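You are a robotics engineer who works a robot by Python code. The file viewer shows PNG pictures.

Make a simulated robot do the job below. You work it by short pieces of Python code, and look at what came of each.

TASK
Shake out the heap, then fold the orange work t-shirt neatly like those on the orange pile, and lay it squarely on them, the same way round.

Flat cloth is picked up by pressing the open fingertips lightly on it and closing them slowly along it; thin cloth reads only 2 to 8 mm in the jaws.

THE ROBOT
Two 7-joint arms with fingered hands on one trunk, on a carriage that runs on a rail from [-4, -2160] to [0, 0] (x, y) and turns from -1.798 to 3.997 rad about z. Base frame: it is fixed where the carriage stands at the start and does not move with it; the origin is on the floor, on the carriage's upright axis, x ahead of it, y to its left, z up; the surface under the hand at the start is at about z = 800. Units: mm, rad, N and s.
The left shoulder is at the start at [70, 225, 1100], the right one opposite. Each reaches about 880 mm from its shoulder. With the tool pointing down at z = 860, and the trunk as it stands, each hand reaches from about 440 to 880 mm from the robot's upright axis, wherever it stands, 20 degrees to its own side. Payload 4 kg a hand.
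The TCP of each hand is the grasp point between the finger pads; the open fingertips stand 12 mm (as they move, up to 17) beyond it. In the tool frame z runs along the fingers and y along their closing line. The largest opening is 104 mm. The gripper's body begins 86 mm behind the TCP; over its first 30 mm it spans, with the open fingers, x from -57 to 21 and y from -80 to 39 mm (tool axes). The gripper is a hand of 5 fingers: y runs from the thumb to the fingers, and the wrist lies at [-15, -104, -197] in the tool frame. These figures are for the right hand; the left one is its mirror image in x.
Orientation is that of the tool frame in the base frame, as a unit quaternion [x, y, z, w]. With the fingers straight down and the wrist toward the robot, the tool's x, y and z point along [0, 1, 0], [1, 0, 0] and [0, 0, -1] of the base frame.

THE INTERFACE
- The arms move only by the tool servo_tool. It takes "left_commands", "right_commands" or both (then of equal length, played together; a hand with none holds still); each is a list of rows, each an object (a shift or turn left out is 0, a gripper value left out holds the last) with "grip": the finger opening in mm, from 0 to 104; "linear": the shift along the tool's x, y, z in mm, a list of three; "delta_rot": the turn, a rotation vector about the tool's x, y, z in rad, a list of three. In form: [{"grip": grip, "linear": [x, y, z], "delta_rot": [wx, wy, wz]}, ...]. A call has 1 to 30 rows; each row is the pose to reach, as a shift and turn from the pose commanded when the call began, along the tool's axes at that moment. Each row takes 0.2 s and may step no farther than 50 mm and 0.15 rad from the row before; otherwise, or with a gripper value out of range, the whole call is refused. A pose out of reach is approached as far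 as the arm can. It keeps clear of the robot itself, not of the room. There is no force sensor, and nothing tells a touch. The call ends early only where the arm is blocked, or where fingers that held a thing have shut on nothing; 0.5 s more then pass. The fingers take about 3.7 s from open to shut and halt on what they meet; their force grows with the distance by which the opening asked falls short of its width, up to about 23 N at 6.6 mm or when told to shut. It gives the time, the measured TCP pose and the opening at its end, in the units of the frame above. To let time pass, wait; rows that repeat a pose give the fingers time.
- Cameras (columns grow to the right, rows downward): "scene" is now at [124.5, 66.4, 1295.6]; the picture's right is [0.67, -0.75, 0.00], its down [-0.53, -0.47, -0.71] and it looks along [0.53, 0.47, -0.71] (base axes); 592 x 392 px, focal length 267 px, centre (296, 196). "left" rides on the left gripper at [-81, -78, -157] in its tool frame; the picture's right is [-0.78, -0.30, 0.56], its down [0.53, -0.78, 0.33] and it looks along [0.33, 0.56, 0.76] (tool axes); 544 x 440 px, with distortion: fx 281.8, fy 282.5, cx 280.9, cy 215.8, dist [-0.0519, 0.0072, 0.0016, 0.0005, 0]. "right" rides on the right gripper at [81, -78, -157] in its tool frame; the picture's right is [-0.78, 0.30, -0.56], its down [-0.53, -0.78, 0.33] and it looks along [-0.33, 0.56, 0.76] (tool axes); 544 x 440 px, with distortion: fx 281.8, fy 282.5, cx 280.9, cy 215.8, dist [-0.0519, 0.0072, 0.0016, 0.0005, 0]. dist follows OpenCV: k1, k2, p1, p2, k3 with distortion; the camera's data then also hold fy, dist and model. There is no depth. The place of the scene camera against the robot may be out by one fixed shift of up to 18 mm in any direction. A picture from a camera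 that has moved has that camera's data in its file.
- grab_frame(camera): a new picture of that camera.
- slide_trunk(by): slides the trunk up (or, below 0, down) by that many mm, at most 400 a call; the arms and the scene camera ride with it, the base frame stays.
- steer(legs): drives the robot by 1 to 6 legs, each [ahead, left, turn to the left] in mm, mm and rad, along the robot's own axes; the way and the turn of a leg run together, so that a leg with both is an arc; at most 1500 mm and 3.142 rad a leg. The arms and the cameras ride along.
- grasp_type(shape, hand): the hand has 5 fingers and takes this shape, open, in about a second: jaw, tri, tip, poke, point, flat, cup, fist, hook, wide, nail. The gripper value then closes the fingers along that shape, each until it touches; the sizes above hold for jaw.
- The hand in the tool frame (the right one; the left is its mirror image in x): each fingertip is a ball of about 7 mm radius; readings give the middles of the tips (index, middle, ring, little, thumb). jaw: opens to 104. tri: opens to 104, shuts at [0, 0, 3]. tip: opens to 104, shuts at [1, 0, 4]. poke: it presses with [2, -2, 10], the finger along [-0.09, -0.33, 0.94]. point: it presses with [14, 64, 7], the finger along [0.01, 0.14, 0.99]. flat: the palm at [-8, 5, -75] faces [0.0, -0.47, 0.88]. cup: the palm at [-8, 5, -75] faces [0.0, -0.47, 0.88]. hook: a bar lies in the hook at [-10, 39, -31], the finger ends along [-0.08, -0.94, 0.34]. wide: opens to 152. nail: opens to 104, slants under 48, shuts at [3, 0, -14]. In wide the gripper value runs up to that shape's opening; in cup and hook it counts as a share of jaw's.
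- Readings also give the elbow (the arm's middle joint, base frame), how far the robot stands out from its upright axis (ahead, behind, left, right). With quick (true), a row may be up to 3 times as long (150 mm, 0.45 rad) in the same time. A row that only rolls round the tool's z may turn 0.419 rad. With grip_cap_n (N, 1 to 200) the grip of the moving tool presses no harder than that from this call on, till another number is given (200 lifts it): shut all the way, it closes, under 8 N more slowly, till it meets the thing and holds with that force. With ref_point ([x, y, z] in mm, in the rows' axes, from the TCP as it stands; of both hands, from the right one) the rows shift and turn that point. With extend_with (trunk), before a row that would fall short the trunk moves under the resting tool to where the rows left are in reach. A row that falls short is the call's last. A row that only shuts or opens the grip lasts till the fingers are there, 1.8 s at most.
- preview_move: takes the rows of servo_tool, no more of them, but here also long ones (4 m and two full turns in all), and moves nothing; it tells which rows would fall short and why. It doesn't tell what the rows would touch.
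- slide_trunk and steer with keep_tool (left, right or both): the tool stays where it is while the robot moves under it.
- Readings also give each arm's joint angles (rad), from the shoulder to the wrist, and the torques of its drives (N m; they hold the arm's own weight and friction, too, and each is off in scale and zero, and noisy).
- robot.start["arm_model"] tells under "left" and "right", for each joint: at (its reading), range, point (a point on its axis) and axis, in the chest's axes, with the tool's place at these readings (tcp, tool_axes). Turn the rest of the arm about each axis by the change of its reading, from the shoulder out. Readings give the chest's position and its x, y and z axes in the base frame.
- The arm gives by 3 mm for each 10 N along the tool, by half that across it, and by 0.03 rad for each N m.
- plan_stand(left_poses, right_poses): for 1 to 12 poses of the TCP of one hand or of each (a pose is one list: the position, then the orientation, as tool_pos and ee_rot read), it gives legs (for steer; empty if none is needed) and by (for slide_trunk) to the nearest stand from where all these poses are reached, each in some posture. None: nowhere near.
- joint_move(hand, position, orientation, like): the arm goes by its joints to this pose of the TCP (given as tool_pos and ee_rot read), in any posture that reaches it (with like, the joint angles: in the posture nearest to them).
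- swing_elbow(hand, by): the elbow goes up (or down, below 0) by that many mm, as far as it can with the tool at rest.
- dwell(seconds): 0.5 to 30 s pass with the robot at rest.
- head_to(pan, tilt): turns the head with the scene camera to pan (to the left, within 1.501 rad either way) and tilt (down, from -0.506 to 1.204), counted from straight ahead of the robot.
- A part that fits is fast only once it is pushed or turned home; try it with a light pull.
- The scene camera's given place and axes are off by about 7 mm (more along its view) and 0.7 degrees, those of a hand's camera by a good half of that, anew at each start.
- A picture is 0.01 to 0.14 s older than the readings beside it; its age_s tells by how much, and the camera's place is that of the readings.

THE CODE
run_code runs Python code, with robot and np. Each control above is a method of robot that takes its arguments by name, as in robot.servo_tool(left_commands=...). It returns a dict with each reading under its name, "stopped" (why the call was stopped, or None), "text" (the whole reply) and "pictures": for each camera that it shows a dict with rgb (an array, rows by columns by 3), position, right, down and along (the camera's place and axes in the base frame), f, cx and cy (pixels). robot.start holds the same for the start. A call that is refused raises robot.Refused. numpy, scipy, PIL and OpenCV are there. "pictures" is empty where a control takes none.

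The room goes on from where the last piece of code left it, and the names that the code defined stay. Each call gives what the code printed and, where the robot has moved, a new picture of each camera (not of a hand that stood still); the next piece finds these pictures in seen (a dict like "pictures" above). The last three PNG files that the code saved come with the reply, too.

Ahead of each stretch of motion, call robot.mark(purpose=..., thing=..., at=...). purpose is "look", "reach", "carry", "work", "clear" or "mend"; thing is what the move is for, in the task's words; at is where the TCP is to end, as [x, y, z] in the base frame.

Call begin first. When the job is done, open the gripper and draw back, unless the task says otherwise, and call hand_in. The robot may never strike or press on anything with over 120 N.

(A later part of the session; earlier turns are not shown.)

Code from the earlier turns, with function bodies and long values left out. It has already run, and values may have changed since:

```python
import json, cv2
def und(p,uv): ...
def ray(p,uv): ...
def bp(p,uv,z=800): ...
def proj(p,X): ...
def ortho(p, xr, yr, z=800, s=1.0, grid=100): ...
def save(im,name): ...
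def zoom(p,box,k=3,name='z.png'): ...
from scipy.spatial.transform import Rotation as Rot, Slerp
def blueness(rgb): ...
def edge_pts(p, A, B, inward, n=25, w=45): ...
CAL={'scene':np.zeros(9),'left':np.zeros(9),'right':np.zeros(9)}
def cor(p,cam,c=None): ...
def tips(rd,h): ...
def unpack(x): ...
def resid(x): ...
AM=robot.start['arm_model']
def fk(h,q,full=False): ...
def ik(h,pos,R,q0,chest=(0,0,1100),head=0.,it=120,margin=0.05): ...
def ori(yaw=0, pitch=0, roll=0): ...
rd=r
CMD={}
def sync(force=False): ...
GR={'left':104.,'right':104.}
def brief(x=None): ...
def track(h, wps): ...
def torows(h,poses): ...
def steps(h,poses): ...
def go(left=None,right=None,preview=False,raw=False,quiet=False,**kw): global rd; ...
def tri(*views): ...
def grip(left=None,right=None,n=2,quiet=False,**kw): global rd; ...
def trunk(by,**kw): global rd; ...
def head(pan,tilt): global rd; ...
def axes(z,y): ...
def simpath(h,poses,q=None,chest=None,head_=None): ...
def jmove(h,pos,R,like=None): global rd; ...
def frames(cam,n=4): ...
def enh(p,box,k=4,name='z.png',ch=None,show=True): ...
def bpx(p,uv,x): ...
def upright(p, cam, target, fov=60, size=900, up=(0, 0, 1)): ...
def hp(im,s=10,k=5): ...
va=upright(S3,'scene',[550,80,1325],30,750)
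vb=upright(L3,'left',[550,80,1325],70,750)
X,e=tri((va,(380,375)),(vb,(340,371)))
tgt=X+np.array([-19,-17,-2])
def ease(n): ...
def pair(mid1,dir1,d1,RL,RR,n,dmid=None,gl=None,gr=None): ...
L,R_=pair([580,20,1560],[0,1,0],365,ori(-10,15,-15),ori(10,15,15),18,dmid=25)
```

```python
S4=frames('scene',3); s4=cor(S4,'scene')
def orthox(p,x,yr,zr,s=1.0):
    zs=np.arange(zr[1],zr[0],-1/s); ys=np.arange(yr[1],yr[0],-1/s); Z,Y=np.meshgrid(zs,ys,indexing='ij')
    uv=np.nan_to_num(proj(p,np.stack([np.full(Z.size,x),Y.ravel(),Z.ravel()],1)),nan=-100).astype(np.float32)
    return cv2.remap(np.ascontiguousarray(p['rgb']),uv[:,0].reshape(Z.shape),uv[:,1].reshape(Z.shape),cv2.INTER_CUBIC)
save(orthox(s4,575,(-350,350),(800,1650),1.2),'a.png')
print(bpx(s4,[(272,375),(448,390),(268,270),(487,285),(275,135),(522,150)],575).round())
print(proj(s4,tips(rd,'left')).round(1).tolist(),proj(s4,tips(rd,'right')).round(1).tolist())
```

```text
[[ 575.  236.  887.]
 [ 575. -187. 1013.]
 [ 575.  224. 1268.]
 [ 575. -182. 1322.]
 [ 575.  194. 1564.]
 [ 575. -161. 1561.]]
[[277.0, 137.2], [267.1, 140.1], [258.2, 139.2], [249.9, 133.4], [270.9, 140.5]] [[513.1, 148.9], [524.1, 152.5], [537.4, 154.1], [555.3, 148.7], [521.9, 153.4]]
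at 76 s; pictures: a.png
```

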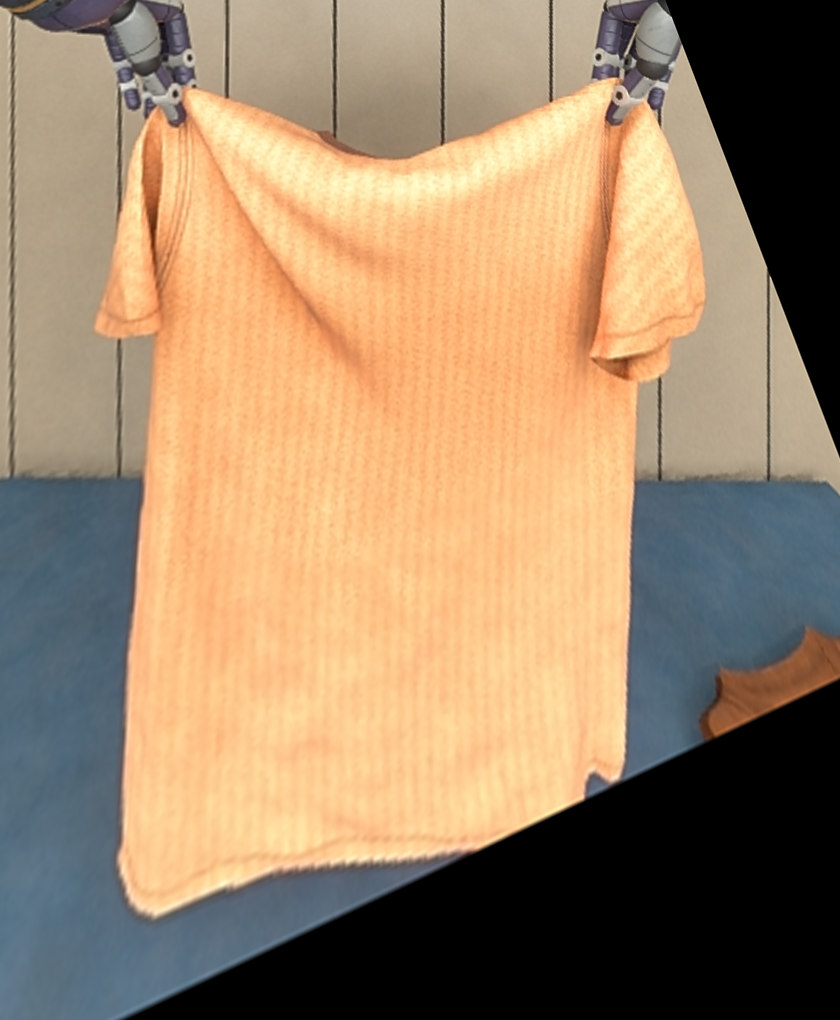

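```python
def wristd(h,p,R,y0,psi,zt):
    sg=1 if h=='left' else -1
    sh=np.array([0,y0,zt])+Rot.from_euler('z',psi,degrees=True).apply([70,225*sg,0])
    w=np.array(p)+R.apply([15*sg,-104,-197]); return np.linalg.norm(w-sh)
def laypose(s,xc=560,d=390):
    y=-270+640*s; z=1420-612*s
    pit=10-20*s
    return (np.array([xc-d/2,y,z]),ori(80,pit,-5)),(np.array([xc+d/2,y,z]),ori(85,pit,-10))
for seg in ((0,1),(0,.5),(.5,1),(0,.4),(.4,1)):
    res=[]
    PP=[laypose(s) for s in np.linspace(*seg,5)]
    for y0 in range(-700,1,50):
        for psi in range(20,91,10):
            for zt in range(1050,1441,65):
                ds=[wristd(h,*P[i],y0,psi,zt) for P in PP for i,h in enumerate(('left','right'))]
                res.append((round(max(ds)),round(min(ds)),y0,psi,zt))
    res.sort(); print(seg,res[:6])
print(ori(85,0,-10).apply([0,0,1]),ori(85,0,-10).apply([15,-104,-197]))
```

```text
(0, 1) [(709, 502, -100, 90, 1310), (714, 498, -150, 80, 1310), (714, 507, -150, 90, 1245), (714, 511, -50, 90, 1375), (716, 497, -100, 80, 1375), (718, 493, -100, 80, 1310)]
(0, 0.5) [(574, 496, -300, 70, 1440), (576, 498, -350, 80, 1440), (580, 493, -300, 80, 1440), (584, 506, -350, 70, 1375), (585, 474, -300, 60, 1375), (585, 500, -300, 90, 1440)]
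(0.5, 1) [(580, 506, 0, 80, 1115), (590, 497, 0, 80, 1180), (594, 508, 0, 70, 1115), (594, 528, -50, 80, 1050), (596, 515, 0, 70, 1050), (600, 512, -50, 80, 1115)]
(0, 0.4) [(555, 500, -350, 70, 1440), (557, 502, -400, 80, 1440), (564, 477, -300, 60, 1440), (564, 496, -350, 80, 1440), (569, 475, -350, 60, 1375), (569, 502, -350, 90, 1440)]
(0.4, 1) [(600, 498, 0, 80, 1180), (607, 512, -50, 80, 1115), (608, 502, 0, 70, 1180), (611, 497, 0, 80, 1245), (614, 504, -50, 80, 1180), (618, 503, 0, 90, 1180)]
[ 0.173  -0.0151 -0.9848] [-57.8586 -99.3353 191.4024]
at 76 s; pictures: none, as the robot has not moved
```

```python
robot.mark(purpose="work", thing="shake out the t-shirt", at=[580,216,1560])
RL,RR=ori(-5,15,-8),ori(5,15,8)
seq=[(0,40,378),(0,60,385),(0,-50,388),(0,-50,390),(0,60,390),(0,60,390),(0,-40,392),(0,-40,392),(0,0,392),(0,0,392)]
L=[(np.array([580+a,20+d/2,1560+b]),RL,0.) for a,b,d in seq]; R_=[(np.array([580+a,20-d/2,1560+b]),RR,0.) for a,b,d in seq]
go(L,R_,raw=True,quick=True)
print(rd['left_joint torques'],rd['right_joint torques'],rd['left_fingertips'],rd['right_fingertips'])
```

```text
t 79.5 stopped None base [0.5, -2.4, -0.003] chest [0.2, -0.0, 1434.9] head [0.248, 0.452]
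left [579.7, 215.5, 1560.0] z [ 0.25 -0.16 -0.96] y [ 0.96 -0.08  0.26] open 0.0 q [1.817, 0.84, -0.984, 1.712, 1.293, -1.566, 0.757] elb [299.0, 467.0, 1504.0] err [-0.3 -0.5  0. ] 0.002
right [580.0, -176.0, 1560.0] z [ 0.24  0.16 -0.96] y [0.96 0.08 0.26] open 0.0 q [1.92, 0.791, -1.134, 1.717, 1.319, -1.513, 0.86] elb [304.0, -454.0, 1529.0] err [0. 0. 0.] 0.002
[16.25, -1.11, 5.25, -0.22, -0.87, 0.65, 0.09] [19.0, -2.77, 9.79, -2.9, -1.09, 0.87, -0.24] [[-6.1, 5.3, 5.3], [13.2, 1.4, 5.7], [28.5, -1.3, -0.1], [43.6, 2.3, -12.2], [0.0, -6.1, 4.0]] [[7.8, 3.6, 3.9], [-11.0, 2.9, 4.6], [-26.9, 0.2, 0.9], [-43.1, 1.0, -12.1], [-0.1, -6.8, 3.0]]
at 80 s; pictures: scene, right, left
```

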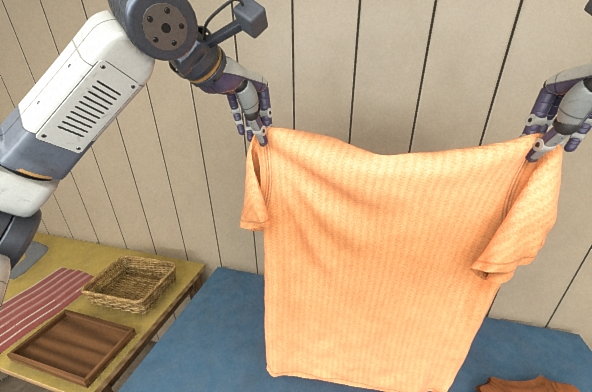

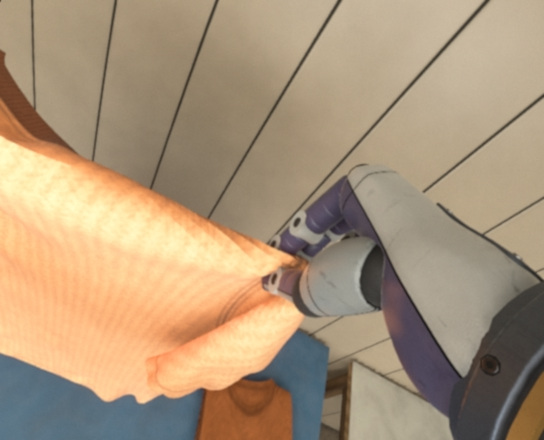

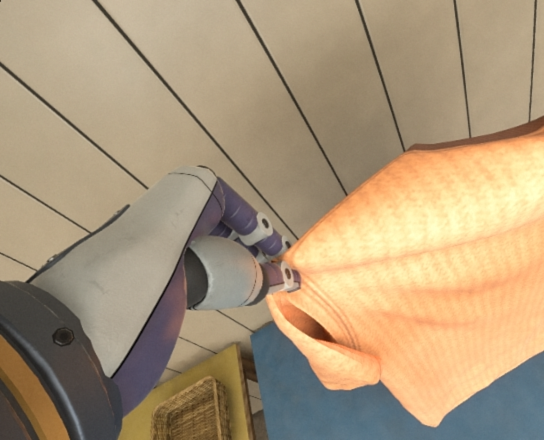

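```python
def simseq(h,seq,q=None,verbose=True,tag=''):
    # seq: list of (pos,R,(y0,psi_deg,zt))
    q=np.array(rd[h+'_joint angles']) if q is None else q; rg=np.array(AM[h]['range']); worst=0; mm=np.full(7,9.)
    for p,R,b in seq:
        q,e,er,el=ik(h,p,R,q,np.array([0,b[0],b[2]]),np.radians(b[1]),it=25,margin=0.03); worst=max(worst,e+300*er)
        mm=np.minimum(mm,np.minimum(q-rg[:,0],rg[:,1]-q))
    if verbose: print(tag,h,'worst',round(worst,1),'margins',mm.round(2),'q',q.round(2),'elb',el.round())
    return q,worst,mm
def lerp_pose(a,b,n):
    sl=Slerp([0,1],Rot.concatenate([a[1],b[1]]))
    return [(np.array(a[0])*(1-s)+np.array(b[0])*s,sl(s),np.array(a[2])*(1-s)+np.array(b[2])*s) for s in np.arange(1,n+1)/n]
def simkeys(h,keys,q=None,n=8,verbose=True):
    W=0
    for i in range(len(keys)-1):
        q,w,mm=simseq(h,lerp_pose(keys[i],keys[i+1],n),q,verbose,str(i+1)); W=max(W,w)
    return q,W
def two(c,ang,d=400):
    v=np.array([-np.sin(np.radians(ang)),np.cos(np.radians(ang)),0]); return np.array(c)+v*d/2,np.array(c)-v*d/2
b0=(0,0,1435); b1=(-430,0,1435); b2=(-430,75,1435); b3=(-20,75,1190)
A=two([560,-170,1500],45); B=two([560,-270,1420],90); Cc=two([560,0,1160],90); D=two([560,370,810],90)
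KL=[(*CMD['left'],b0),(A[0],ori(30,20,-10),b0),(A[0],ori(30,20,-10),b1),(A[0],ori(30,20,-10),b2),(B[0],ori(65,20,-20),b2),(Cc[0],ori(70,10,-15),b2),(Cc[0],ori(70,10,-15),b3),(D[0],ori(80,-10,-5),b3)]
KR=[(*CMD['right'],b0),(A[1],ori(45,15,0),b0),(A[1],ori(45,15,0),b1),(A[1],ori(45,15,0),b2),(B[1],ori(85,15,-10),b2),(Cc[1],ori(85,10,-12),b2),(Cc[1],ori(85,10,-12),b3),(D[1],ori(85,-10,-10),b3)]
simkeys('left',KL); simkeys('right',KR)
```

```text
1 left worst 0.1 margins [0.62 0.52 1.06 0.47 1.39 0.03 0.78] q [ 2.35  0.12 -1.5   1.95  1.48 -1.98  2.23] elb [ 312.  246. 1674.]
2 left worst 0.1 margins [0.62 0.68 1.07 0.12 1.39 0.03 0.8 ] q [ 2.33  1.54 -1.47  2.29  1.26 -1.69  1.14] elb [  90.  134. 1456.]
3 left worst 0.3 margins [0.71 0.27 1.   0.29 1.47 0.47 1.74] q [ 2.01 -0.13 -1.44  1.3   1.39 -0.9   0.9 ] elb [ -60.  -29. 1580.]
4 left worst 20.2 margins [0.03 0.03 0.96 0.66 1.29 0.64 0.59] q [ 2.94 -0.37 -1.61  1.85  1.58 -0.95  2.42] elb [ -46. -279. 1738.]
5 left worst 36.3 margins [0.65 0.03 0.5  0.64 1.69 0.52 0.63] q [ 1.74 -0.26 -2.07  1.52  0.8  -1.06  2.19] elb [ -15.  -21. 1481.]
6 left worst 117.4 margins [0.03 0.03 0.58 0.61 0.97 0.19 0.61] q [ 2.94 -0.37 -1.34  1.78  1.89 -1.13  2.34] elb [ -47.  126. 1494.]
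7 left worst 114.6 margins [0.03 0.03 0.88 0.6  0.96 0.3  0.56] q [ 1.12 -0.33 -1.6   1.13  0.66 -1.44  1.66] elb [  -1.  346. 1052.]
1 right worst 0.2 margins [1.09 1.11 1.45 0.83 1.11 0.57 2.3 ] q [ 1.75  0.71 -1.02  0.86  1.75 -1.41 -0.58] elb [ 333. -433. 1493.]
2 right worst 0.2 margins [1.13 0.39 1.35 0.77 1.14 0.66 2.56] q [ 1.83 -0.01 -1.22  0.8   1.47 -1.1   0.06] elb [ 396. -634. 1530.]
3 right worst 0.6 margins [0.96 0.64 1.31 0.68 1.45 0.35 2.57] q [ 2.01  1.92 -1.04  1.83  1.34 -1.66  0.26] elb [ 525. -597. 1402.]
4 right worst 0.0 margins [0.91 0.61 1.21 0.71 1.13 0.41 2.37] q [ 2.05  1.91 -1.36  1.48  1.73 -1.38 -0.64] elb [ 529. -588. 1395.]
5 right worst 0.3 margins [0.93 0.67 0.51 0.98 0.87 0.76 2.39] q [ 1.68  1.3  -2.05  1.17  1.99 -0.41 -0.58] elb [ 575. -401. 1437.]
6 right worst 0.3 margins [0.89 0.48 0.49 0.92 1.02 0.38 2.15] q [ 2.04  2.09 -1.19  1.44  1.71 -1.63 -0.85] elb [ 494. -223. 1127.]
7 right worst 0.5 margins [0.9  0.47 0.25 0.85 0.62 0.52 2.21] q [ 1.56  1.09 -2.26  0.89  2.24 -0.56 -0.71] elb [ 563.   80. 1175.]
at 80 s; pictures: none, as the robot has not moved
```

```python
def plan(y1,ps1,y2,ps2,z2,yawL=55,yawR=75,sm=0.45,verbose=False):
    b0=(0,0,1435); b1=(y1,0,1435); b2=(y1,ps1,1435); b3=(y2,ps2,z2)
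    A=two([580,-130,1500],25); B=two([560,-270,1420],90); Cc=two([560,-270+640*sm,1420-612*sm],90); D=two([560,370,810],90)
    KL=[(*CMD['left'],b0),(A[0],ori(15,25,-10),b0),(A[0],ori(15,25,-10),b1),(A[0],ori(15,25,-10),b2),(B[0],ori(yawL,20,-20),b2),(Cc[0],ori(yawL+5,10,-15),b2),(Cc[0],ori(yawL+5,10,-15),b3),(D[0],ori(yawL+15,-5,-5),b3)]
    KR=[(*CMD['right'],b0),(A[1],ori(25,15,0),b0),(A[1],ori(25,15,0),b1),(A[1],ori(25,15,0),b2),(B[1],ori(yawR,15,-10),b2),(Cc[1],ori(yawR,10,-12),b2),(Cc[1],ori(yawR,10,-12),b3),(D[1],ori(yawR+5,-5,-10),b3)]
    return simkeys('left',KL,n=5,verbose=verbose)[1],simkeys('right',KR,n=5,verbose=verbose)[1]
for a in [(-400,30,-30,40,1150),(-400,35,-80,45,1150),(-450,35,-100,50,1150),(-400,25,-50,35,1100)]:
    print(a,plan(*a))
plan(-400,30,-30,40,1150,verbose=True)
```

```text
(-400, 30, -30, 40, 1150) (np.float64(0.7624399160692008), np.float64(145.5944245603398))
(-400, 35, -80, 45, 1150) (np.float64(0.7519059149783008), np.float64(67.16507229808761))
(-450, 35, -100, 50, 1150) (np.float64(0.7456714576804503), np.float64(77.67991394212707))
(-400, 25, -50, 35, 1100) (np.float64(0.7733384653802275), np.float64(86.70146766298348))
1 left worst 0.1 margins [1.08 0.85 1.36 0.38 1.65 0.03 1.33] q [ 1.89  0.45 -1.21  2.13  0.95 -1.98  1.67] elb [ 366.  357. 1541.]
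2 left worst 0.4 margins [1.11 0.96 1.43 0.23 1.55 0.11 1.46] q [ 1.64  1.6  -0.97  2.02  1.31 -1.22  0.72] elb [  75.  165. 1447.]
3 left worst 0.1 margins [1.32 1.14 1.49 0.54 1.6  0.79 2.26] q [ 1.65  0.77 -1.07  1.68  1.17 -1.14  0.69] elb [  57.  151. 1464.]
4 left worst 0.1 margins [0.79 0.42 1.08 0.26 1.56 0.04 0.43] q [ 2.18  0.02 -1.49  2.2   1.31 -1.96  2.57] elb [ 196.  -43. 1631.]
5 left worst 0.6 margins [0.89 0.56 0.31 0.11 1.69 0.11 0.4 ] q [ 1.77  0.74 -2.25  2.22  0.47 -1.35  2.42] elb [  62.  148. 1474.]
6 left worst 0.6 margins [0.78 0.06 0.48 0.21 1.42 0.03 0.45] q [ 2.19 -0.34 -1.33  1.79  1.44 -1.98  2.48] elb [ 188.  250. 1336.]
7 left worst 0.8 margins [0.93 0.22 0.52 0.42 1.49 0.11 0.48] q [ 1.61  0.41 -2.05  1.85  0.92 -1.33  2.21] elb [  78.  483. 1155.]
1 right worst 0.0 margins [1.09 1.24 1.44 0.84 1.33 0.56 2.3 ] q [ 1.73  0.91 -1.09  1.34  1.53 -1.28  0.01] elb [ 287. -483. 1480.]
2 right worst 0.2 margins [1.11 0.53 1.28 1.04 1.42 0.75 2.31] q [ 1.86  0.13 -1.29  1.2   1.17 -1.25  0.69] elb [ 394. -649. 1538.]
3 right worst 0.1 margins [1.09 0.68 1.27 0.79 1.71 0.51 2.13] q [ 1.88  0.88 -1.28  1.73  1.13 -1.5   0.87] elb [ 487. -667. 1511.]
4 right worst 0.3 margins [1.14 1.19 1.29 0.84 1.2  0.66 2.33] q [ 1.64  0.79 -1.2   1.19  1.66 -1.07 -0.45] elb [ 505. -632. 1459.]
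5 right worst 59.3 margins [1.39 0.24 1.24 0.03 1.17 1.04 2.12] q [ 1.35 -0.16 -1.28  0.06  1.69 -0.61 -0.88] elb [ 446. -372. 1356.]
6 right worst 145.6 margins [1.02 0.37 1.3  0.03 1.1  0.42 1.85] q [ 1.94  0.59 -1.27  0.06  1.74 -1.59 -1.15] elb [ 517. -117. 1262.]
7 right worst 143.1 margins [1.17 0.52 1.09 0.03 1.11 0.55 1.89] q [ 1.33  0.17 -1.47  0.36  1.63 -0.79 -0.66] elb [ 445.   65. 1076.]
at 80 s; pictures: none, as the robot has not moved
```

```python
def wrel(h,p,R,y0,psi,zt):
    sg=1 if h=='left' else -1
    w=np.array(p)+R.apply([15*sg,-104,-197])-[0,y0,zt]
    return Rot.from_euler('z',-psi,degrees=True).apply(w)-[70,225*sg,0]
XC=535
def laypose(s):
    y=-270+640*s; z=1420-612*s; pit=20-25*s
    return (np.array([XC-200,y,z]),ori(55+15*s,pit,-15+10*s)),(np.array([XC+200,y,z]),ori(72,pit,-18))
for seg in ((0,.45),(.45,1),(0,.35),(.35,1)):
    res=[]; PP=[laypose(s) for s in np.linspace(*seg,3)]
    for y0 in range(-600,1,50):
        for psi in range(20,71,5):
            for zt in (1050,1150,1250,1350,1435):
                wl=np.array([wrel('left',*P[0],y0,psi,zt) for P in PP]); wr=np.array([wrel('right',*P[1],y0,psi,zt) for P in PP])
                m=min(640-np.linalg.norm(wr,axis=1).max(),640-np.linalg.norm(wl,axis=1).max(),wl[:,1].min()+400,wl[:,0].min()-200)
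                res.append((round(m),y0,psi,zt))
    res.sort(reverse=True); print(seg,res[:6])
```

```text
(0, 0.45) [(-20, -550, 60, 1350), (-22, -550, 65, 1435), (-22, -550, 65, 1350), (-22, -550, 65, 1250), (-23, -550, 60, 1250), (-24, -550, 65, 1150)]
(0.45, 1) [(-60, -200, 65, 1150), (-60, -200, 65, 1050), (-65, -150, 50, 1050), (-65, -200, 60, 1050), (-69, -250, 70, 1050), (-74, -200, 70, 1250)]
(0, 0.35) [(16, -600, 70, 1435), (16, -600, 70, 1350), (16, -600, 70, 1250), (15, -600, 65, 1350), (13, -600, 65, 1435), (3, -600, 65, 1250)]
(0.35, 1) [(-86, -250, 65, 1050), (-92, -250, 70, 1150), (-92, -250, 70, 1050), (-95, -200, 55, 1050), (-96, -200, 55, 1150), (-99, -250, 65, 1150)]
at 80 s; pictures: none, as the robot has not moved
```

```python
XC=540
def laypose(s):
    y=-270+640*s; z=1420-610*s; pit=20-22*s
    return (np.array([XC-200,y,z]),ori(58+14*s,pit,-15+10*s)),(np.array([XC+200,y,z]),ori(72,pit,-20+5*s))
def plan(ps,ys,z2,verbose=True):
    b0=(0,0,1435); b1=(ys[0],0,1435); b2=(ys[0],ps,1435); b3=(ys[1],ps,1435); b4=(ys[1],ps,z2); b5=(ys[2],ps,z2)
    A=two([540,-260,1520],35)
    out=[]
    for i,h in enumerate(('left','right')):
        a=(A[i],ori(20,25,-15) if i==0 else ori(30,15,0))
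        K=[(*CMD[h],b0),(CMD[h][0]+[0,-300,0],CMD[h][1],(-300,0,1435)),(*a,(-300,0,1435)),(*a,b1),(*a,b2),(*laypose(0)[i],b2),(*laypose(1/3)[i],b2),(*laypose(1/3)[i],b3),(*laypose(1/3)[i],b4),(*laypose(2/3)[i],b4),(*laypose(2/3)[i],b5),(*laypose(1)[i],b5)]
        out.append(simkeys(h,K,n=5,verbose=verbose)[1])
    return out
plan(55,(-500,-290,-60),1200)
```

```text
1 left worst 0.0 margins [1.15 1.24 1.58 0.8  1.57 0.44 2.25] q [ 1.82  0.84 -0.98  1.71  1.29 -1.57  0.75] elb [ 300.  167. 1504.]
2 left worst 0.1 margins [1.07 1.3  1.59 0.09 1.6  0.08 1.42] q [ 1.9   0.98 -0.95  2.42  1.22 -1.93  1.58] elb [ 259.  197. 1512.]
3 left worst 0.0 margins [1.11 0.88 1.67 0.09 1.47 0.17 1.55] q [ 1.7   1.68 -0.86  2.24  1.39 -1.37  0.94] elb [  46.   65. 1445.]
4 left worst 0.7 margins [1.28 0.69 1.49 0.35 1.57 0.65 2.02] q [ 1.69  0.29 -1.08  1.6   1.18 -1.11  0.78] elb [ -21.    0. 1483.]
5 left worst 0.8 margins [1.11 0.32 1.25 0.43 1.84 0.03 0.95] q [ 1.86 -0.08 -1.32  2.08  0.93 -1.98  2.05] elb [  79.  -76. 1535.]
6 left worst 0.1 margins [1.19 0.43 0.87 0.39 2.   0.11 0.97] q [ 1.53  0.37 -1.7   1.95  0.59 -1.45  1.88] elb [ -43.   11. 1418.]
7 left worst 0.0 margins [1.45 0.28 0.87 0.45 2.25 0.06 0.79] q [ 1.45 -0.12 -1.69  2.05  0.62 -1.95  2.21] elb [  96.  134. 1394.]
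8 left worst 0.6 margins [1.   0.28 0.98 0.45 1.69 0.03 0.81] q [ 1.97 -0.09 -1.26  1.91  1.17 -1.98  2.03] elb [  73.  120. 1337.]
9 left worst 0.1 margins [1.08 0.41 0.95 0.53 1.76 0.1  0.99] q [ 1.6   0.32 -1.62  1.85  0.84 -1.54  1.82] elb [ -27.  216. 1210.]
10 left worst 0.0 margins [1.36 0.21 0.95 0.54 1.94 0.04 0.73] q [ 1.57 -0.19 -1.58  1.95  0.92 -1.97  2.27] elb [ 113.  349. 1200.]
11 left worst 0.1 margins [1.44 0.32 0.69 0.57 2.01 0.15 0.77] q [ 1.34  0.18 -1.87  1.59  0.7  -1.35  1.99] elb [   9.  420. 1118.]
1 right worst 0.0 margins [1.05 1.19 1.43 0.79 1.54 0.5  2.14] q [ 1.92  0.79 -1.13  1.72  1.32 -1.51  0.86] elb [ 304. -754. 1529.]
2 right worst 0.0 margins [1.08 1.03 1.42 0.84 1.46 0.55 2.24] q [ 1.8   0.62 -1.15  1.44  1.4  -1.28  0.32] elb [ 347. -709. 1508.]
3 right worst 0.0 margins [1.09 0.57 1.32 1.09 1.5  0.73 2.43] q [ 1.87  0.17 -1.25  1.22  1.25 -1.25  0.58] elb [ 391. -764. 1542.]
4 right worst 0.6 margins [0.97 0.85 1.31 0.54 1.62 0.29 2.23] q [ 2.    1.52 -1.15  1.97  1.24 -1.72  0.71] elb [ 519. -741. 1458.]
5 right worst 0.1 margins [1.03 1.05 1.2  0.56 1.61 0.46 2.39] q [ 1.73  1.38 -1.37  1.71  1.25 -0.94  0.06] elb [ 542. -694. 1452.]
6 right worst 0.2 margins [1.3  1.15 1.03 0.85 1.7  1.12 2.73] q [ 1.46  0.75 -1.53  1.11  1.01 -0.68  0.25] elb [ 552. -483. 1406.]
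7 right worst 0.1 margins [1.52 1.2  1.02 0.81 1.84 1.32 2.69] q [ 1.41  1.37 -1.55  1.7   1.02 -0.62  0.25] elb [ 544. -479. 1422.]
8 right worst 0.0 margins [1.16 1.19 1.06 0.8  1.52 0.83 2.84] q [ 1.81  1.26 -1.33  1.56  1.34 -1.17 -0.05] elb [ 552. -447. 1234.]
9 right worst 0.3 margins [1.22 1.07 1.08 0.93 1.57 0.9  2.92] q [ 1.52  0.67 -1.48  0.97  1.2  -0.86  0.03] elb [ 544. -244. 1189.]
10 right worst 0.1 margins [1.45 1.21 1.07 0.85 1.62 1.13 2.89] q [ 1.49  1.36 -1.49  1.66  1.24 -0.84  0.04] elb [ 546. -245. 1194.]
11 right worst 0.4 margins [1.53 0.87 0.99 0.53 1.5  1.21 2.8 ] q [ 1.25  0.47 -1.53  0.56  1.36 -0.63 -0.2 ] elb [ 506.   33. 1103.]
at 80 s; pictures: none, as the robot has not moved
```

```python
def steer(legs,keep=None):
    global rd
    kw={} if keep is None else {'keep_tool':keep}
    rd=robot.steer(legs=[[float(v) for v in l] for l in legs],**kw); sync(True); brief()
def rail(y,keep=None):
    x0,y0,ps=rd['robot x, y, heading']; d=y-y0
    steer([[d*np.sin(ps),d*np.cos(ps),0]],keep)
def laypose(s):
    y=-265+635*s; z=1420-610*s; pit=20-22*s
    return (np.array([XC-200,y,z]),ori(56+16*s,pit+12*(1-s),-15+10*s)),(np.array([XC+200,y,z]),ori(72,pit,-20+5*s))
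robot.mark(purpose="carry", thing="t-shirt to the start of the laying stroke", at=[425,-126,1520])
a=np.radians(35)
L,R_=pair([545,225,1520],[-np.sin(a),np.cos(a),0],398,ori(20,30,-15),ori(30,15,0),12)
simpath('left',L);simpath('right',R_)
go(L,R_,raw=True)
rail(-510)
```

```text
left worst 0.7 q [ 1.68  1.7  -0.86  2.32  1.3  -1.3   1.01] elbow [  43.  564. 1445.]
right worst 0.7 q [ 1.87  0.2  -1.24  1.22  1.25 -1.25  0.55] elbow [ 390. -274. 1539.]
t 83.3 stopped None base [0.5, -2.4, -0.003] chest [0.1, 0.2, 1434.4] head [0.248, 0.452]
left [430.9, 389.4, 1519.9] z [ 0.54 -0.08 -0.84] y [0.81 0.29 0.5 ] open 0.0 q [1.672, 1.695, -0.853, 2.309, 1.307, -1.299, 1.007] elb [42.0, 564.0, 1445.0] err [ 0.   1.4 -0.1] 0.003
right [658.9, 62.4, 1520.3] z [ 0.23  0.13 -0.97] y [0.84 0.48 0.26] open 0.0 q [1.866, 0.199, -1.234, 1.225, 1.25, -1.251, 0.55] elb [391.0, -274.0, 1539.0] err [-0.2  0.4  0.3] 0.004
t 86.5 stopped None base [-1.3, -502.2, -0.001] chest [-1.0, -499.7, 1434.4] head [0.248, 0.452]
left [430.9, -111.6, 1519.3] z [ 0.54 -0.08 -0.84] y [0.82 0.29 0.5 ] open 0.0 q [1.672, 1.695, -0.853, 2.309, 1.307, -1.299, 1.007] elb [42.0, 62.0, 1445.0] err [0. 0. 0.] 0.0
right [657.9, -439.0, 1519.7] z [ 0.23  0.13 -0.97] y [0.84 0.48 0.26] open 0.0 q [1.864, 0.199, -1.234, 1.225, 1.25, -1.251, 0.55] elb [389.0, -777.0, 1538.0] err [0. 0. 0.] 0.0
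at 87 s; pictures: scene, right, left
```

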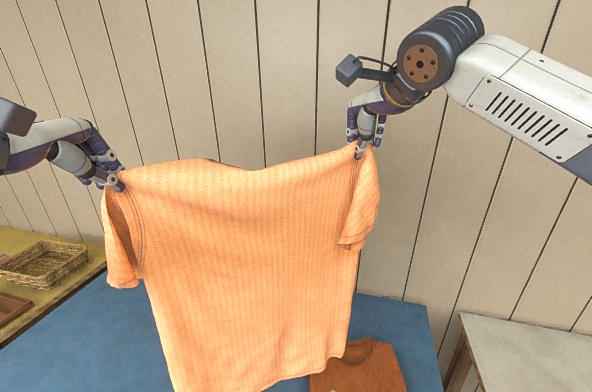

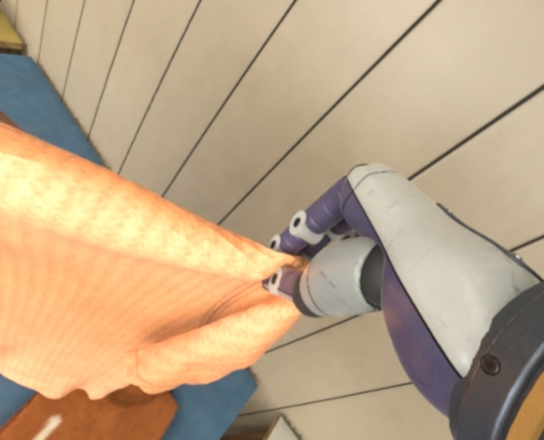

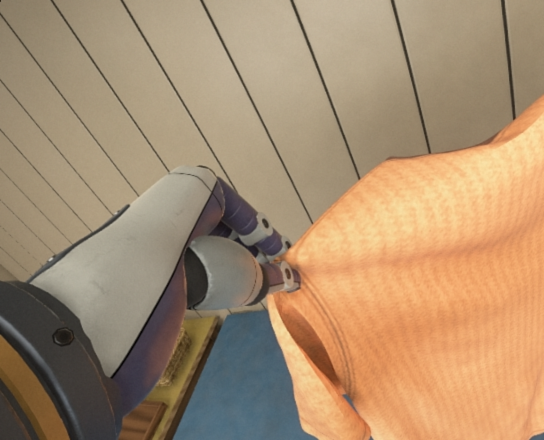

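```python
head(-0.45,0.95)
S5=frames('scene',3); save(S5['rgb'],'a.png')
steer([[0,0,np.radians(52)]],keep='both')
```

```text
t 99.5 stopped None base [-2.0, -502.6, 0.893] chest [-0.8, -502.0, 1435.3] head [-0.449, 0.949]
left [434.4, -117.6, 1519.9] z [ 0.54 -0.09 -0.84] y [0.82 0.29 0.5 ] open 0.0 q [1.669, 0.36, -1.091, 1.719, 1.065, -1.072, 0.894] elb [-12.0, 9.0, 1476.0] err [0. 0. 0.] 0.0
right [658.9, -447.3, 1519.9] z [ 0.23  0.13 -0.97] y [0.84 0.48 0.26] open 0.0 q [1.915, 1.477, -1.08, 1.95, 1.243, -1.686, 0.686] elb [508.0, -765.0, 1461.0] err [0. 0. 0.] 0.0
at 100 s; pictures: scene, right, left, a.png
```

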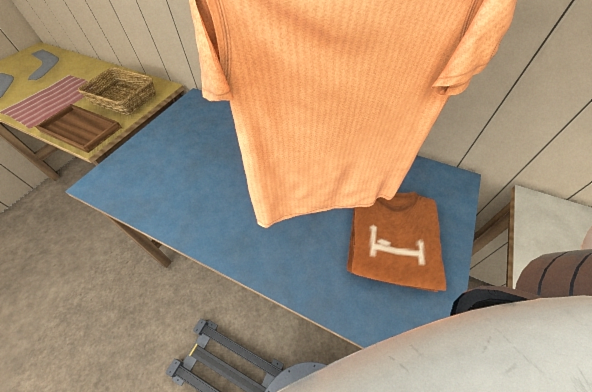

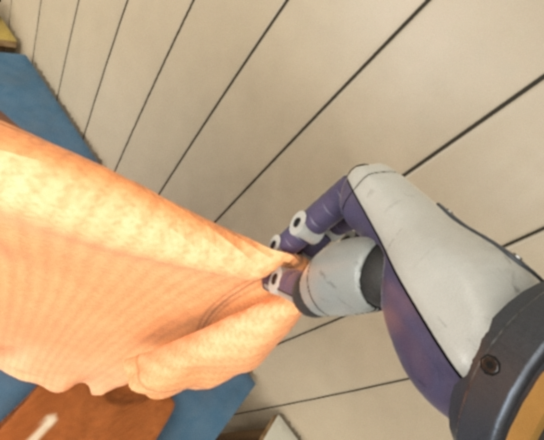

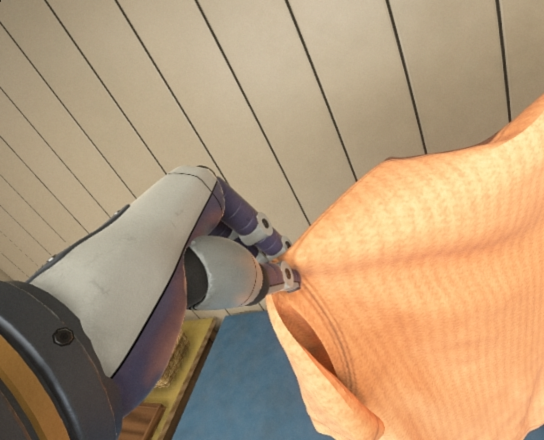

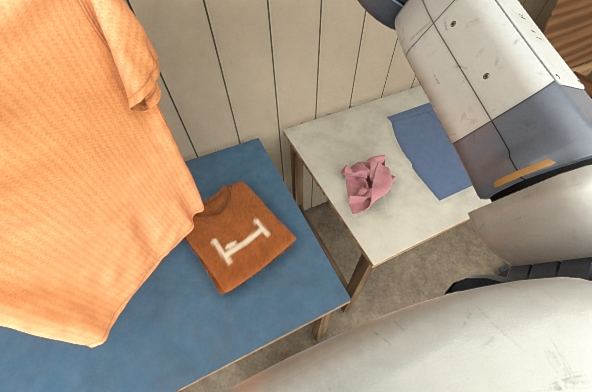

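```python
def cor(p,cam,c=None):
    c=CAL[cam] if c is None else c
    M=np.stack([p['right'],p['down'],p['along']],1).astype(float)
    U,_,Vt=np.linalg.svd(M); M=U@Vt
    M2=M@Rot.from_rotvec(c[3:6]).as_matrix()
    q=dict(p); q['position']=np.array(p['position'])+M@c[:3]+Rot.from_euler('z',p.get('heading',0)).apply(c[6:9])
    q['right'],q['down'],q['along']=M2[:,0],M2[:,1],M2[:,2]
    return q
def frames(cam,n=3):
    ps=[robot.grab_frame(camera=cam)['pictures'][cam] for _ in range(n)]
    p=dict(ps[-1]); p['rgb']=np.mean([q['rgb'].astype(float) for q in ps],0).round().astype(np.uint8); p['heading']=rd['robot x, y, heading'][2]; return p
S6=frames('scene',3); s5=cor(S5,'scene'); s6=cor(S6,'scene')
print(s5['position'],s6['position'])
for nm,p in(('s5',S5),('s6',S6)):
    for e,(A,B,inw) in {'far':((1028,640),(1028,-650),(-1,0)),'near':((256,620),(256,-650),(1,0)),'left':((300,689),(990,689),(0,-1)),'right':((300,-680),(990,-680),(0,1))}.items():
        q=edge_pts(cor(p,'scene'),A,B,inw,n=40,w=40)
        if len(q)>2:
            g=bp(cor(p,'scene'),q,802); print(nm,e,len(q),np.round(g[[0,len(q)//2,-1],:2]).tolist())
print(tri((s5,(97,346)),(s6,(264,227))))
save(np.hstack([ortho(s5,(330,870),(-750,-250),z=840,s=1.5,grid=50),ortho(s6,(330,870),(-750,-250),z=840,s=1.5,grid=50)]),'a.png')
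zoom(S6,(235,150,460,300),5,'b.png')
```

```text
[ 124.5644 -524.0193 1616.5673] [  93.952  -416.8726 1617.5679]
s5 far 7 [[1028.0, -452.0], [1028.0, -551.0], [1026.0, -650.0]]
s5 near 11 [[256.0, -325.0], [255.0, -487.0], [253.0, -650.0]]
s6 far 7 [[1027.0, 637.0], [1023.0, -550.0], [1021.0, -649.0]]
s6 near 37 [[253.0, 617.0], [251.0, 33.0], [271.0, -552.0]]
s6 left 40 [[299.0, 678.0], [652.0, 681.0], [988.0, 678.0]]
s6 right 3 [[370.0, -654.0], [388.0, -674.0], [405.0, -694.0]]
(array([ 362.2, -182.1, 1007.6]), [2.7, 2.7])
at 100 s; pictures: a.png, b.png
```

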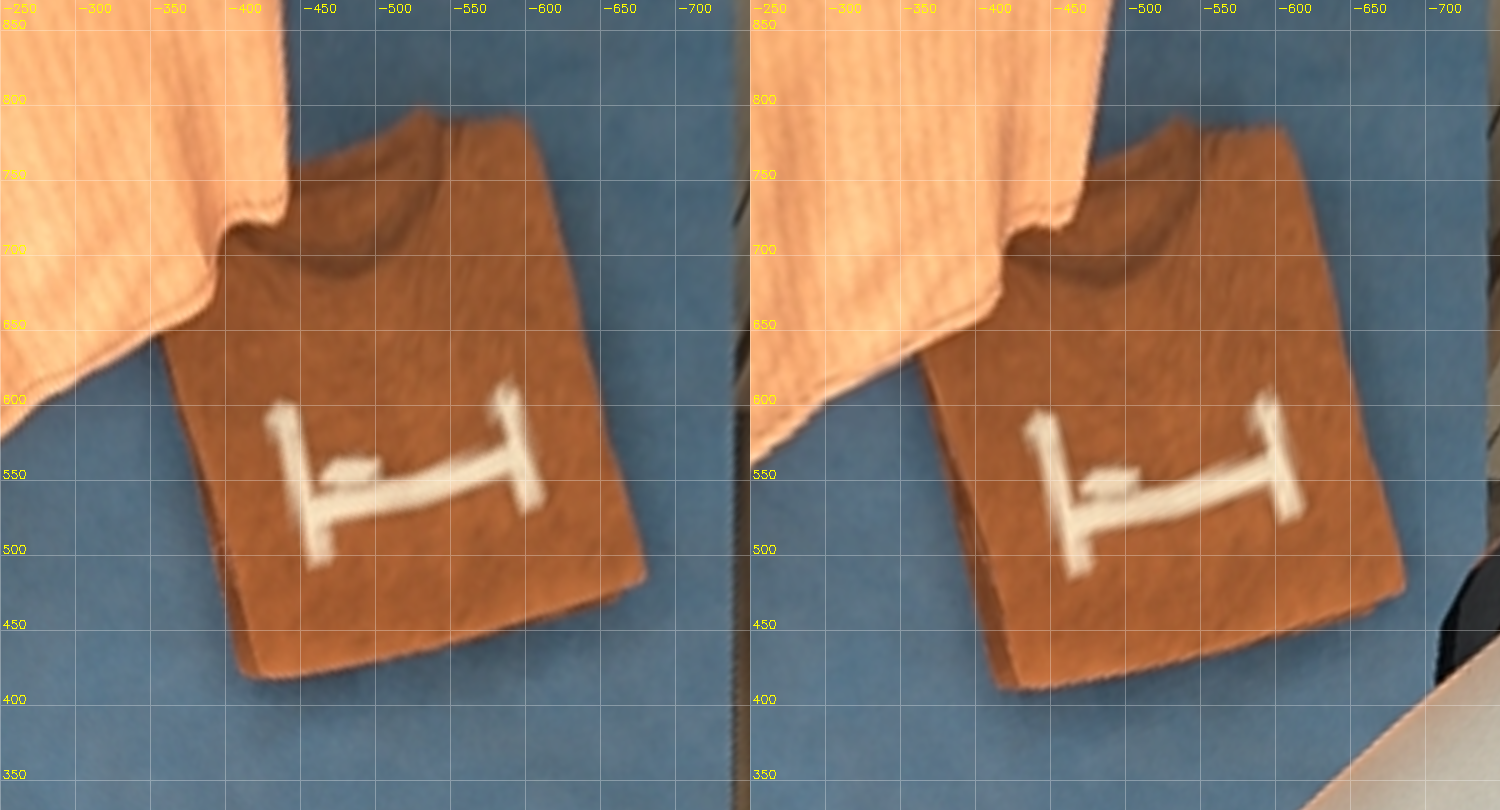

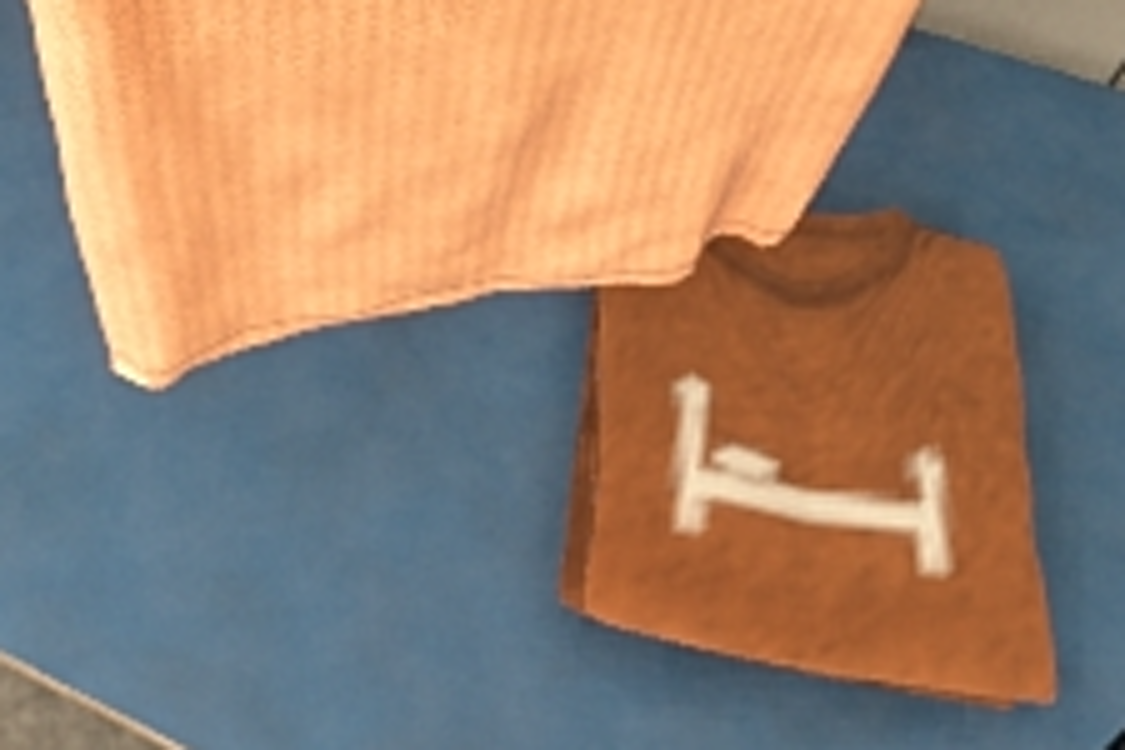

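```python
(pl,RL),(pr,RR)=laypose(0)
L,R_=pair([XC,-255,1490],[-1,0,0],400,RL,RR,11)
L+= [(np.array([XC-200,-258,1465.]),RL,0.),(np.array([XC-200,-258,1445.]),RL,0.)]
R_+=[(np.array([XC+200,-258,1465.]),RR,0.),(np.array([XC+200,-258,1445.]),RR,0.)]
x=go(L,R_,raw=True,preview=True)
if 'every row is in reach' in x['text']:
    robot.mark(purpose="work", thing="lay the t-shirt flat, front down", at=[XC-200,-258,1445])
    go(L,R_,raw=True)
```

```text
left max step [25.179  0.074]
right max step [25.246  0.083]
every row is in reach
left fingertips at the last pose, as now bent (base frame): [[350.0, -257.0, 1445.0], [334.0, -248.0, 1438.0], [320.0, -241.0, 1438.0], [304.0, -232.0, 1446.0], [340.0, -262.0, 1438.0]]
right fingertips at the last pose, as now bent (base frame): [[737.0, -252.0, 1440.0], [752.0, -259.0, 1446.0], [764.0, -269.0, 1453.0], [772.0, -277.0, 1470.0], [740.0, -264.0, 1441.0]]
t 103.1 stopped None base [-2.0, -502.6, 0.893] chest [-0.6, -502.1, 1435.7] head [-0.449, 0.949]
left [340.2, -258.2, 1444.6] z [ 0.5   0.28 -0.82] y [0.48 0.7  0.53] open 0.0 q [2.182, 0.024, -1.534, 2.182, 0.995, -1.805, 2.22] elb [50.0, -97.0, 1632.0] err [ 0.2 -0.2 -0.4] 0.004
right [740.3, -258.5, 1445.1] z [ 0.42  0.2  -0.88] y [0.29 0.89 0.34] open 0.0 q [1.67, 1.203, -1.236, 1.609, 1.234, -1.021, 0.038] elb [547.0, -674.0, 1456.0] err [ 0.3 -0.5  0.1] 0.005
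at 103 s; pictures: scene, right, left
```

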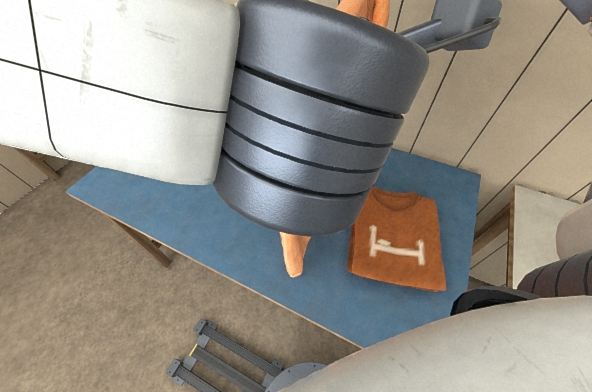

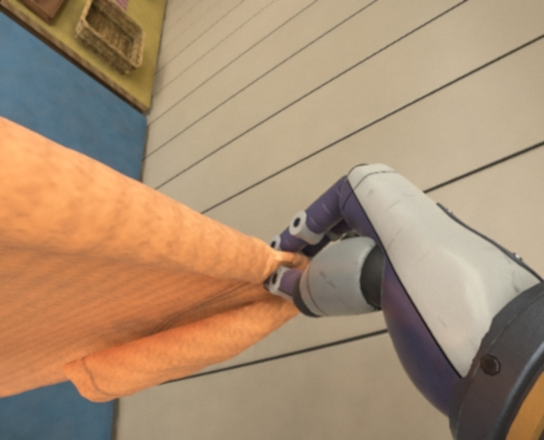

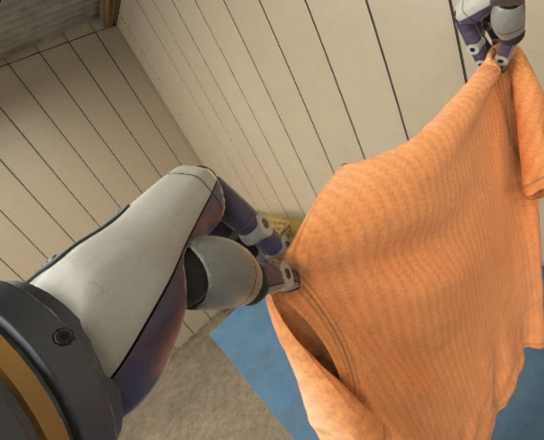

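```python
s=cor(frames('scene',1),'scene')
print([bp(s,(295,277),z)[0].round().tolist() for z in (802,830,860,890)])
def laypose(s):
    y=-250+620*s; z=1410-600*s; pit=20-22*s
    return (np.array([XC-200,y,z]),ori(56+16*s,pit+12*(1-s),-15+10*s)),(np.array([XC+200,y,z]),ori(72,pit,-20+5*s))
def stroke(s0,s1,n,pre=()):
    ss=list(pre)+[s0+(s1-s0)*e for e in ease(n)]
    PP=[laypose(s) for s in ss]
    return [(*P[0],0.) for P in PP],[(*P[1],0.) for P in PP]
L,R_=stroke(-0.01,0.36,11)
x=go(L,R_,raw=True,preview=True)
if 'every row is in reach' in x['text']:
    robot.mark(purpose="work", thing="lay the t-shirt flat, front down", at=L[-1][0].tolist())
    go(L,R_,raw=True)
```

```text
[[337.0, -279.0, 802.0], [329.0, -284.0, 830.0], [320.0, -289.0, 860.0], [311.0, -294.0, 890.0]]
left max step [43.294  0.03 ]
right max step [43.294  0.017]
every row is in reach
left fingertips at the last pose, as now bent (base frame): [[350.0, -24.0, 1192.0], [332.0, -19.0, 1187.0], [316.0, -13.0, 1188.0], [301.0, -5.0, 1198.0], [339.0, -31.0, 1188.0]]
right fingertips at the last pose, as now bent (base frame): [[737.0, -21.0, 1189.0], [752.0, -27.0, 1195.0], [765.0, -36.0, 1202.0], [774.0, -42.0, 1219.0], [741.0, -32.0, 1191.0]]
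t 109.1 stopped None base [-2.0, -502.6, 0.893] chest [-0.8, -502.6, 1435.2] head [-0.449, 0.949]
left [340.1, -27.7, 1194.1] z [ 0.33  0.2  -0.92] y [0.44 0.83 0.34] open 0.0 q [1.803, 0.36, -2.142, 1.977, 0.51, -1.279, 2.238] elb [-15.0, 7.0, 1499.0] err [ 0.1 -0.9  0.1] 0.004
right [740.8, -27.2, 1194.3] z [ 0.36  0.1  -0.93] y [0.3  0.93 0.21] open 0.0 q [1.374, 0.49, -1.379, 0.817, 1.016, -0.661, 0.065] elb [520.0, -440.0, 1378.0] err [ 0.8 -0.4  0.3] 0.005
at 109 s; pictures: scene, right, left
```

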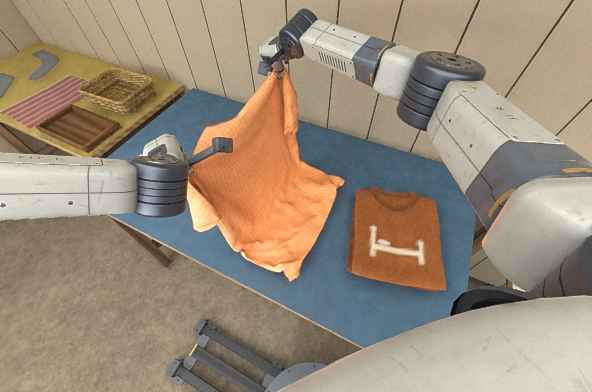

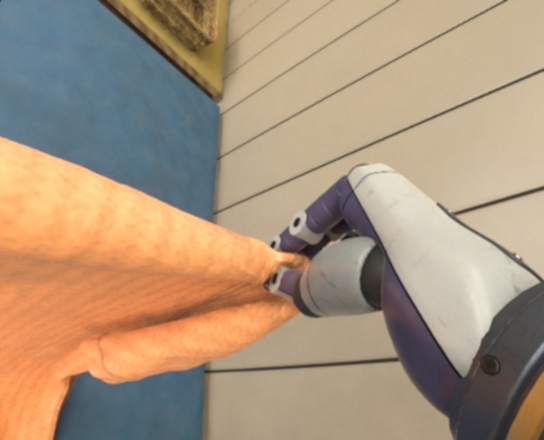

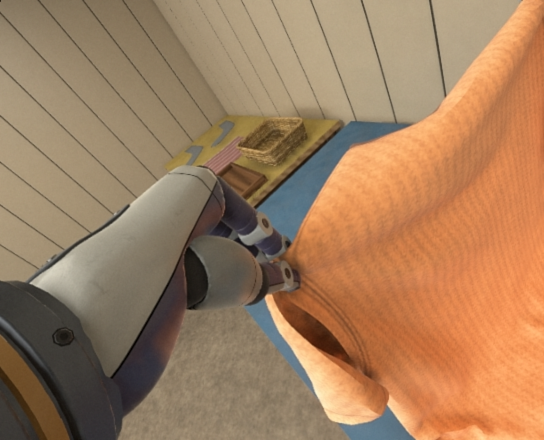

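```python
S=frames('scene',3); s=cor(S,'scene')
zoom(S,(180,120,360,300),5,'a.png'); save(ortho(s,(230,850),(-400,100),z=805,s=1.5,grid=50),'b.png')
```

```text
at 112 s; pictures: a.png, b.png
```

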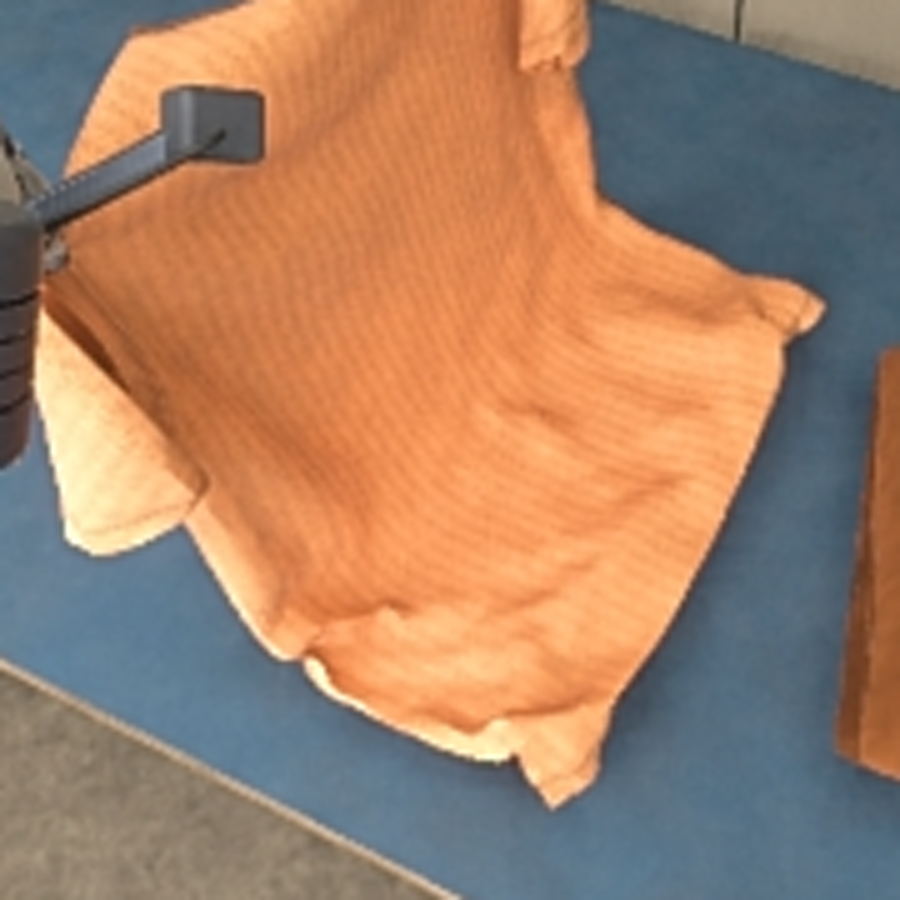

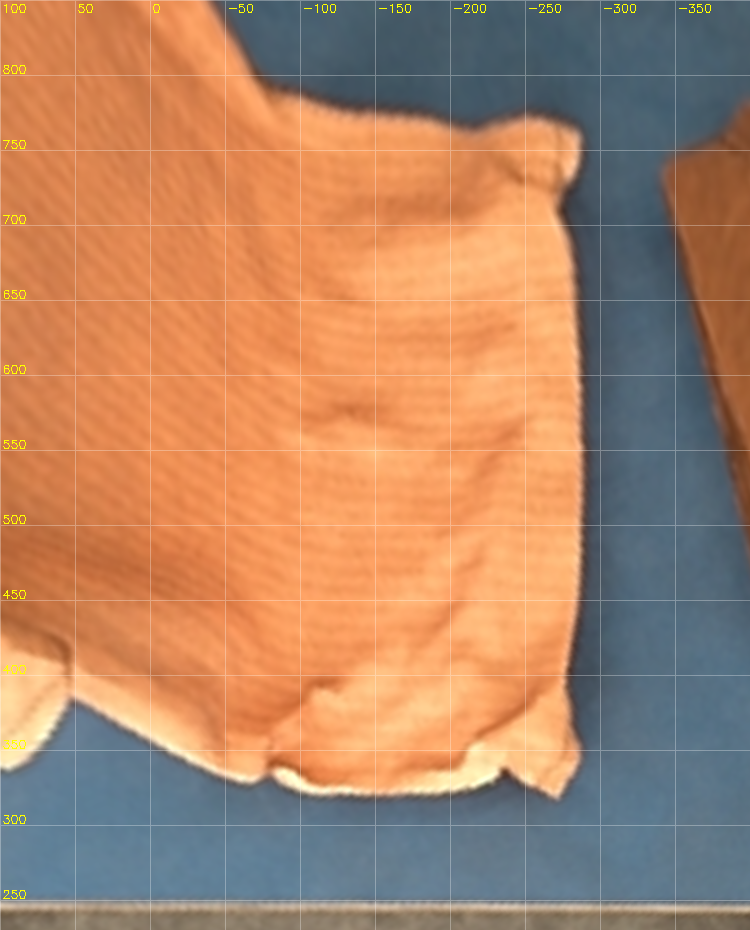

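```python
robot.mark(purpose="work", thing="draw the t-shirt straight on the table", at=[340,133,1194])
rail(-342)
S=frames('scene',3); s=cor(S,'scene')
zoom(S,(180,120,400,330),4,'a.png'); save(ortho(s,(230,850),(-400,100),z=805,s=1.5,grid=50),'b.png')
```

```text
t 113.7 stopped None base [0.8, -342.0, 0.895] chest [-0.4, -341.7, 1435.2] head [-0.449, 0.949]
left [340.2, 133.5, 1193.9] z [ 0.33  0.2  -0.92] y [0.44 0.83 0.34] open 0.0 q [1.803, 0.361, -2.142, 1.977, 0.51, -1.279, 2.238] elb [-15.0, 167.0, 1499.0] err [0. 0. 0.] 0.0
right [740.9, 133.1, 1194.0] z [ 0.36  0.09 -0.93] y [0.3  0.93 0.21] open 0.0 q [1.374, 0.49, -1.379, 0.819, 1.019, -0.665, 0.063] elb [520.0, -280.0, 1379.0] err [0. 0. 0.] 0.0
at 114 s; pictures: scene, right, left, a.png, b.png
```

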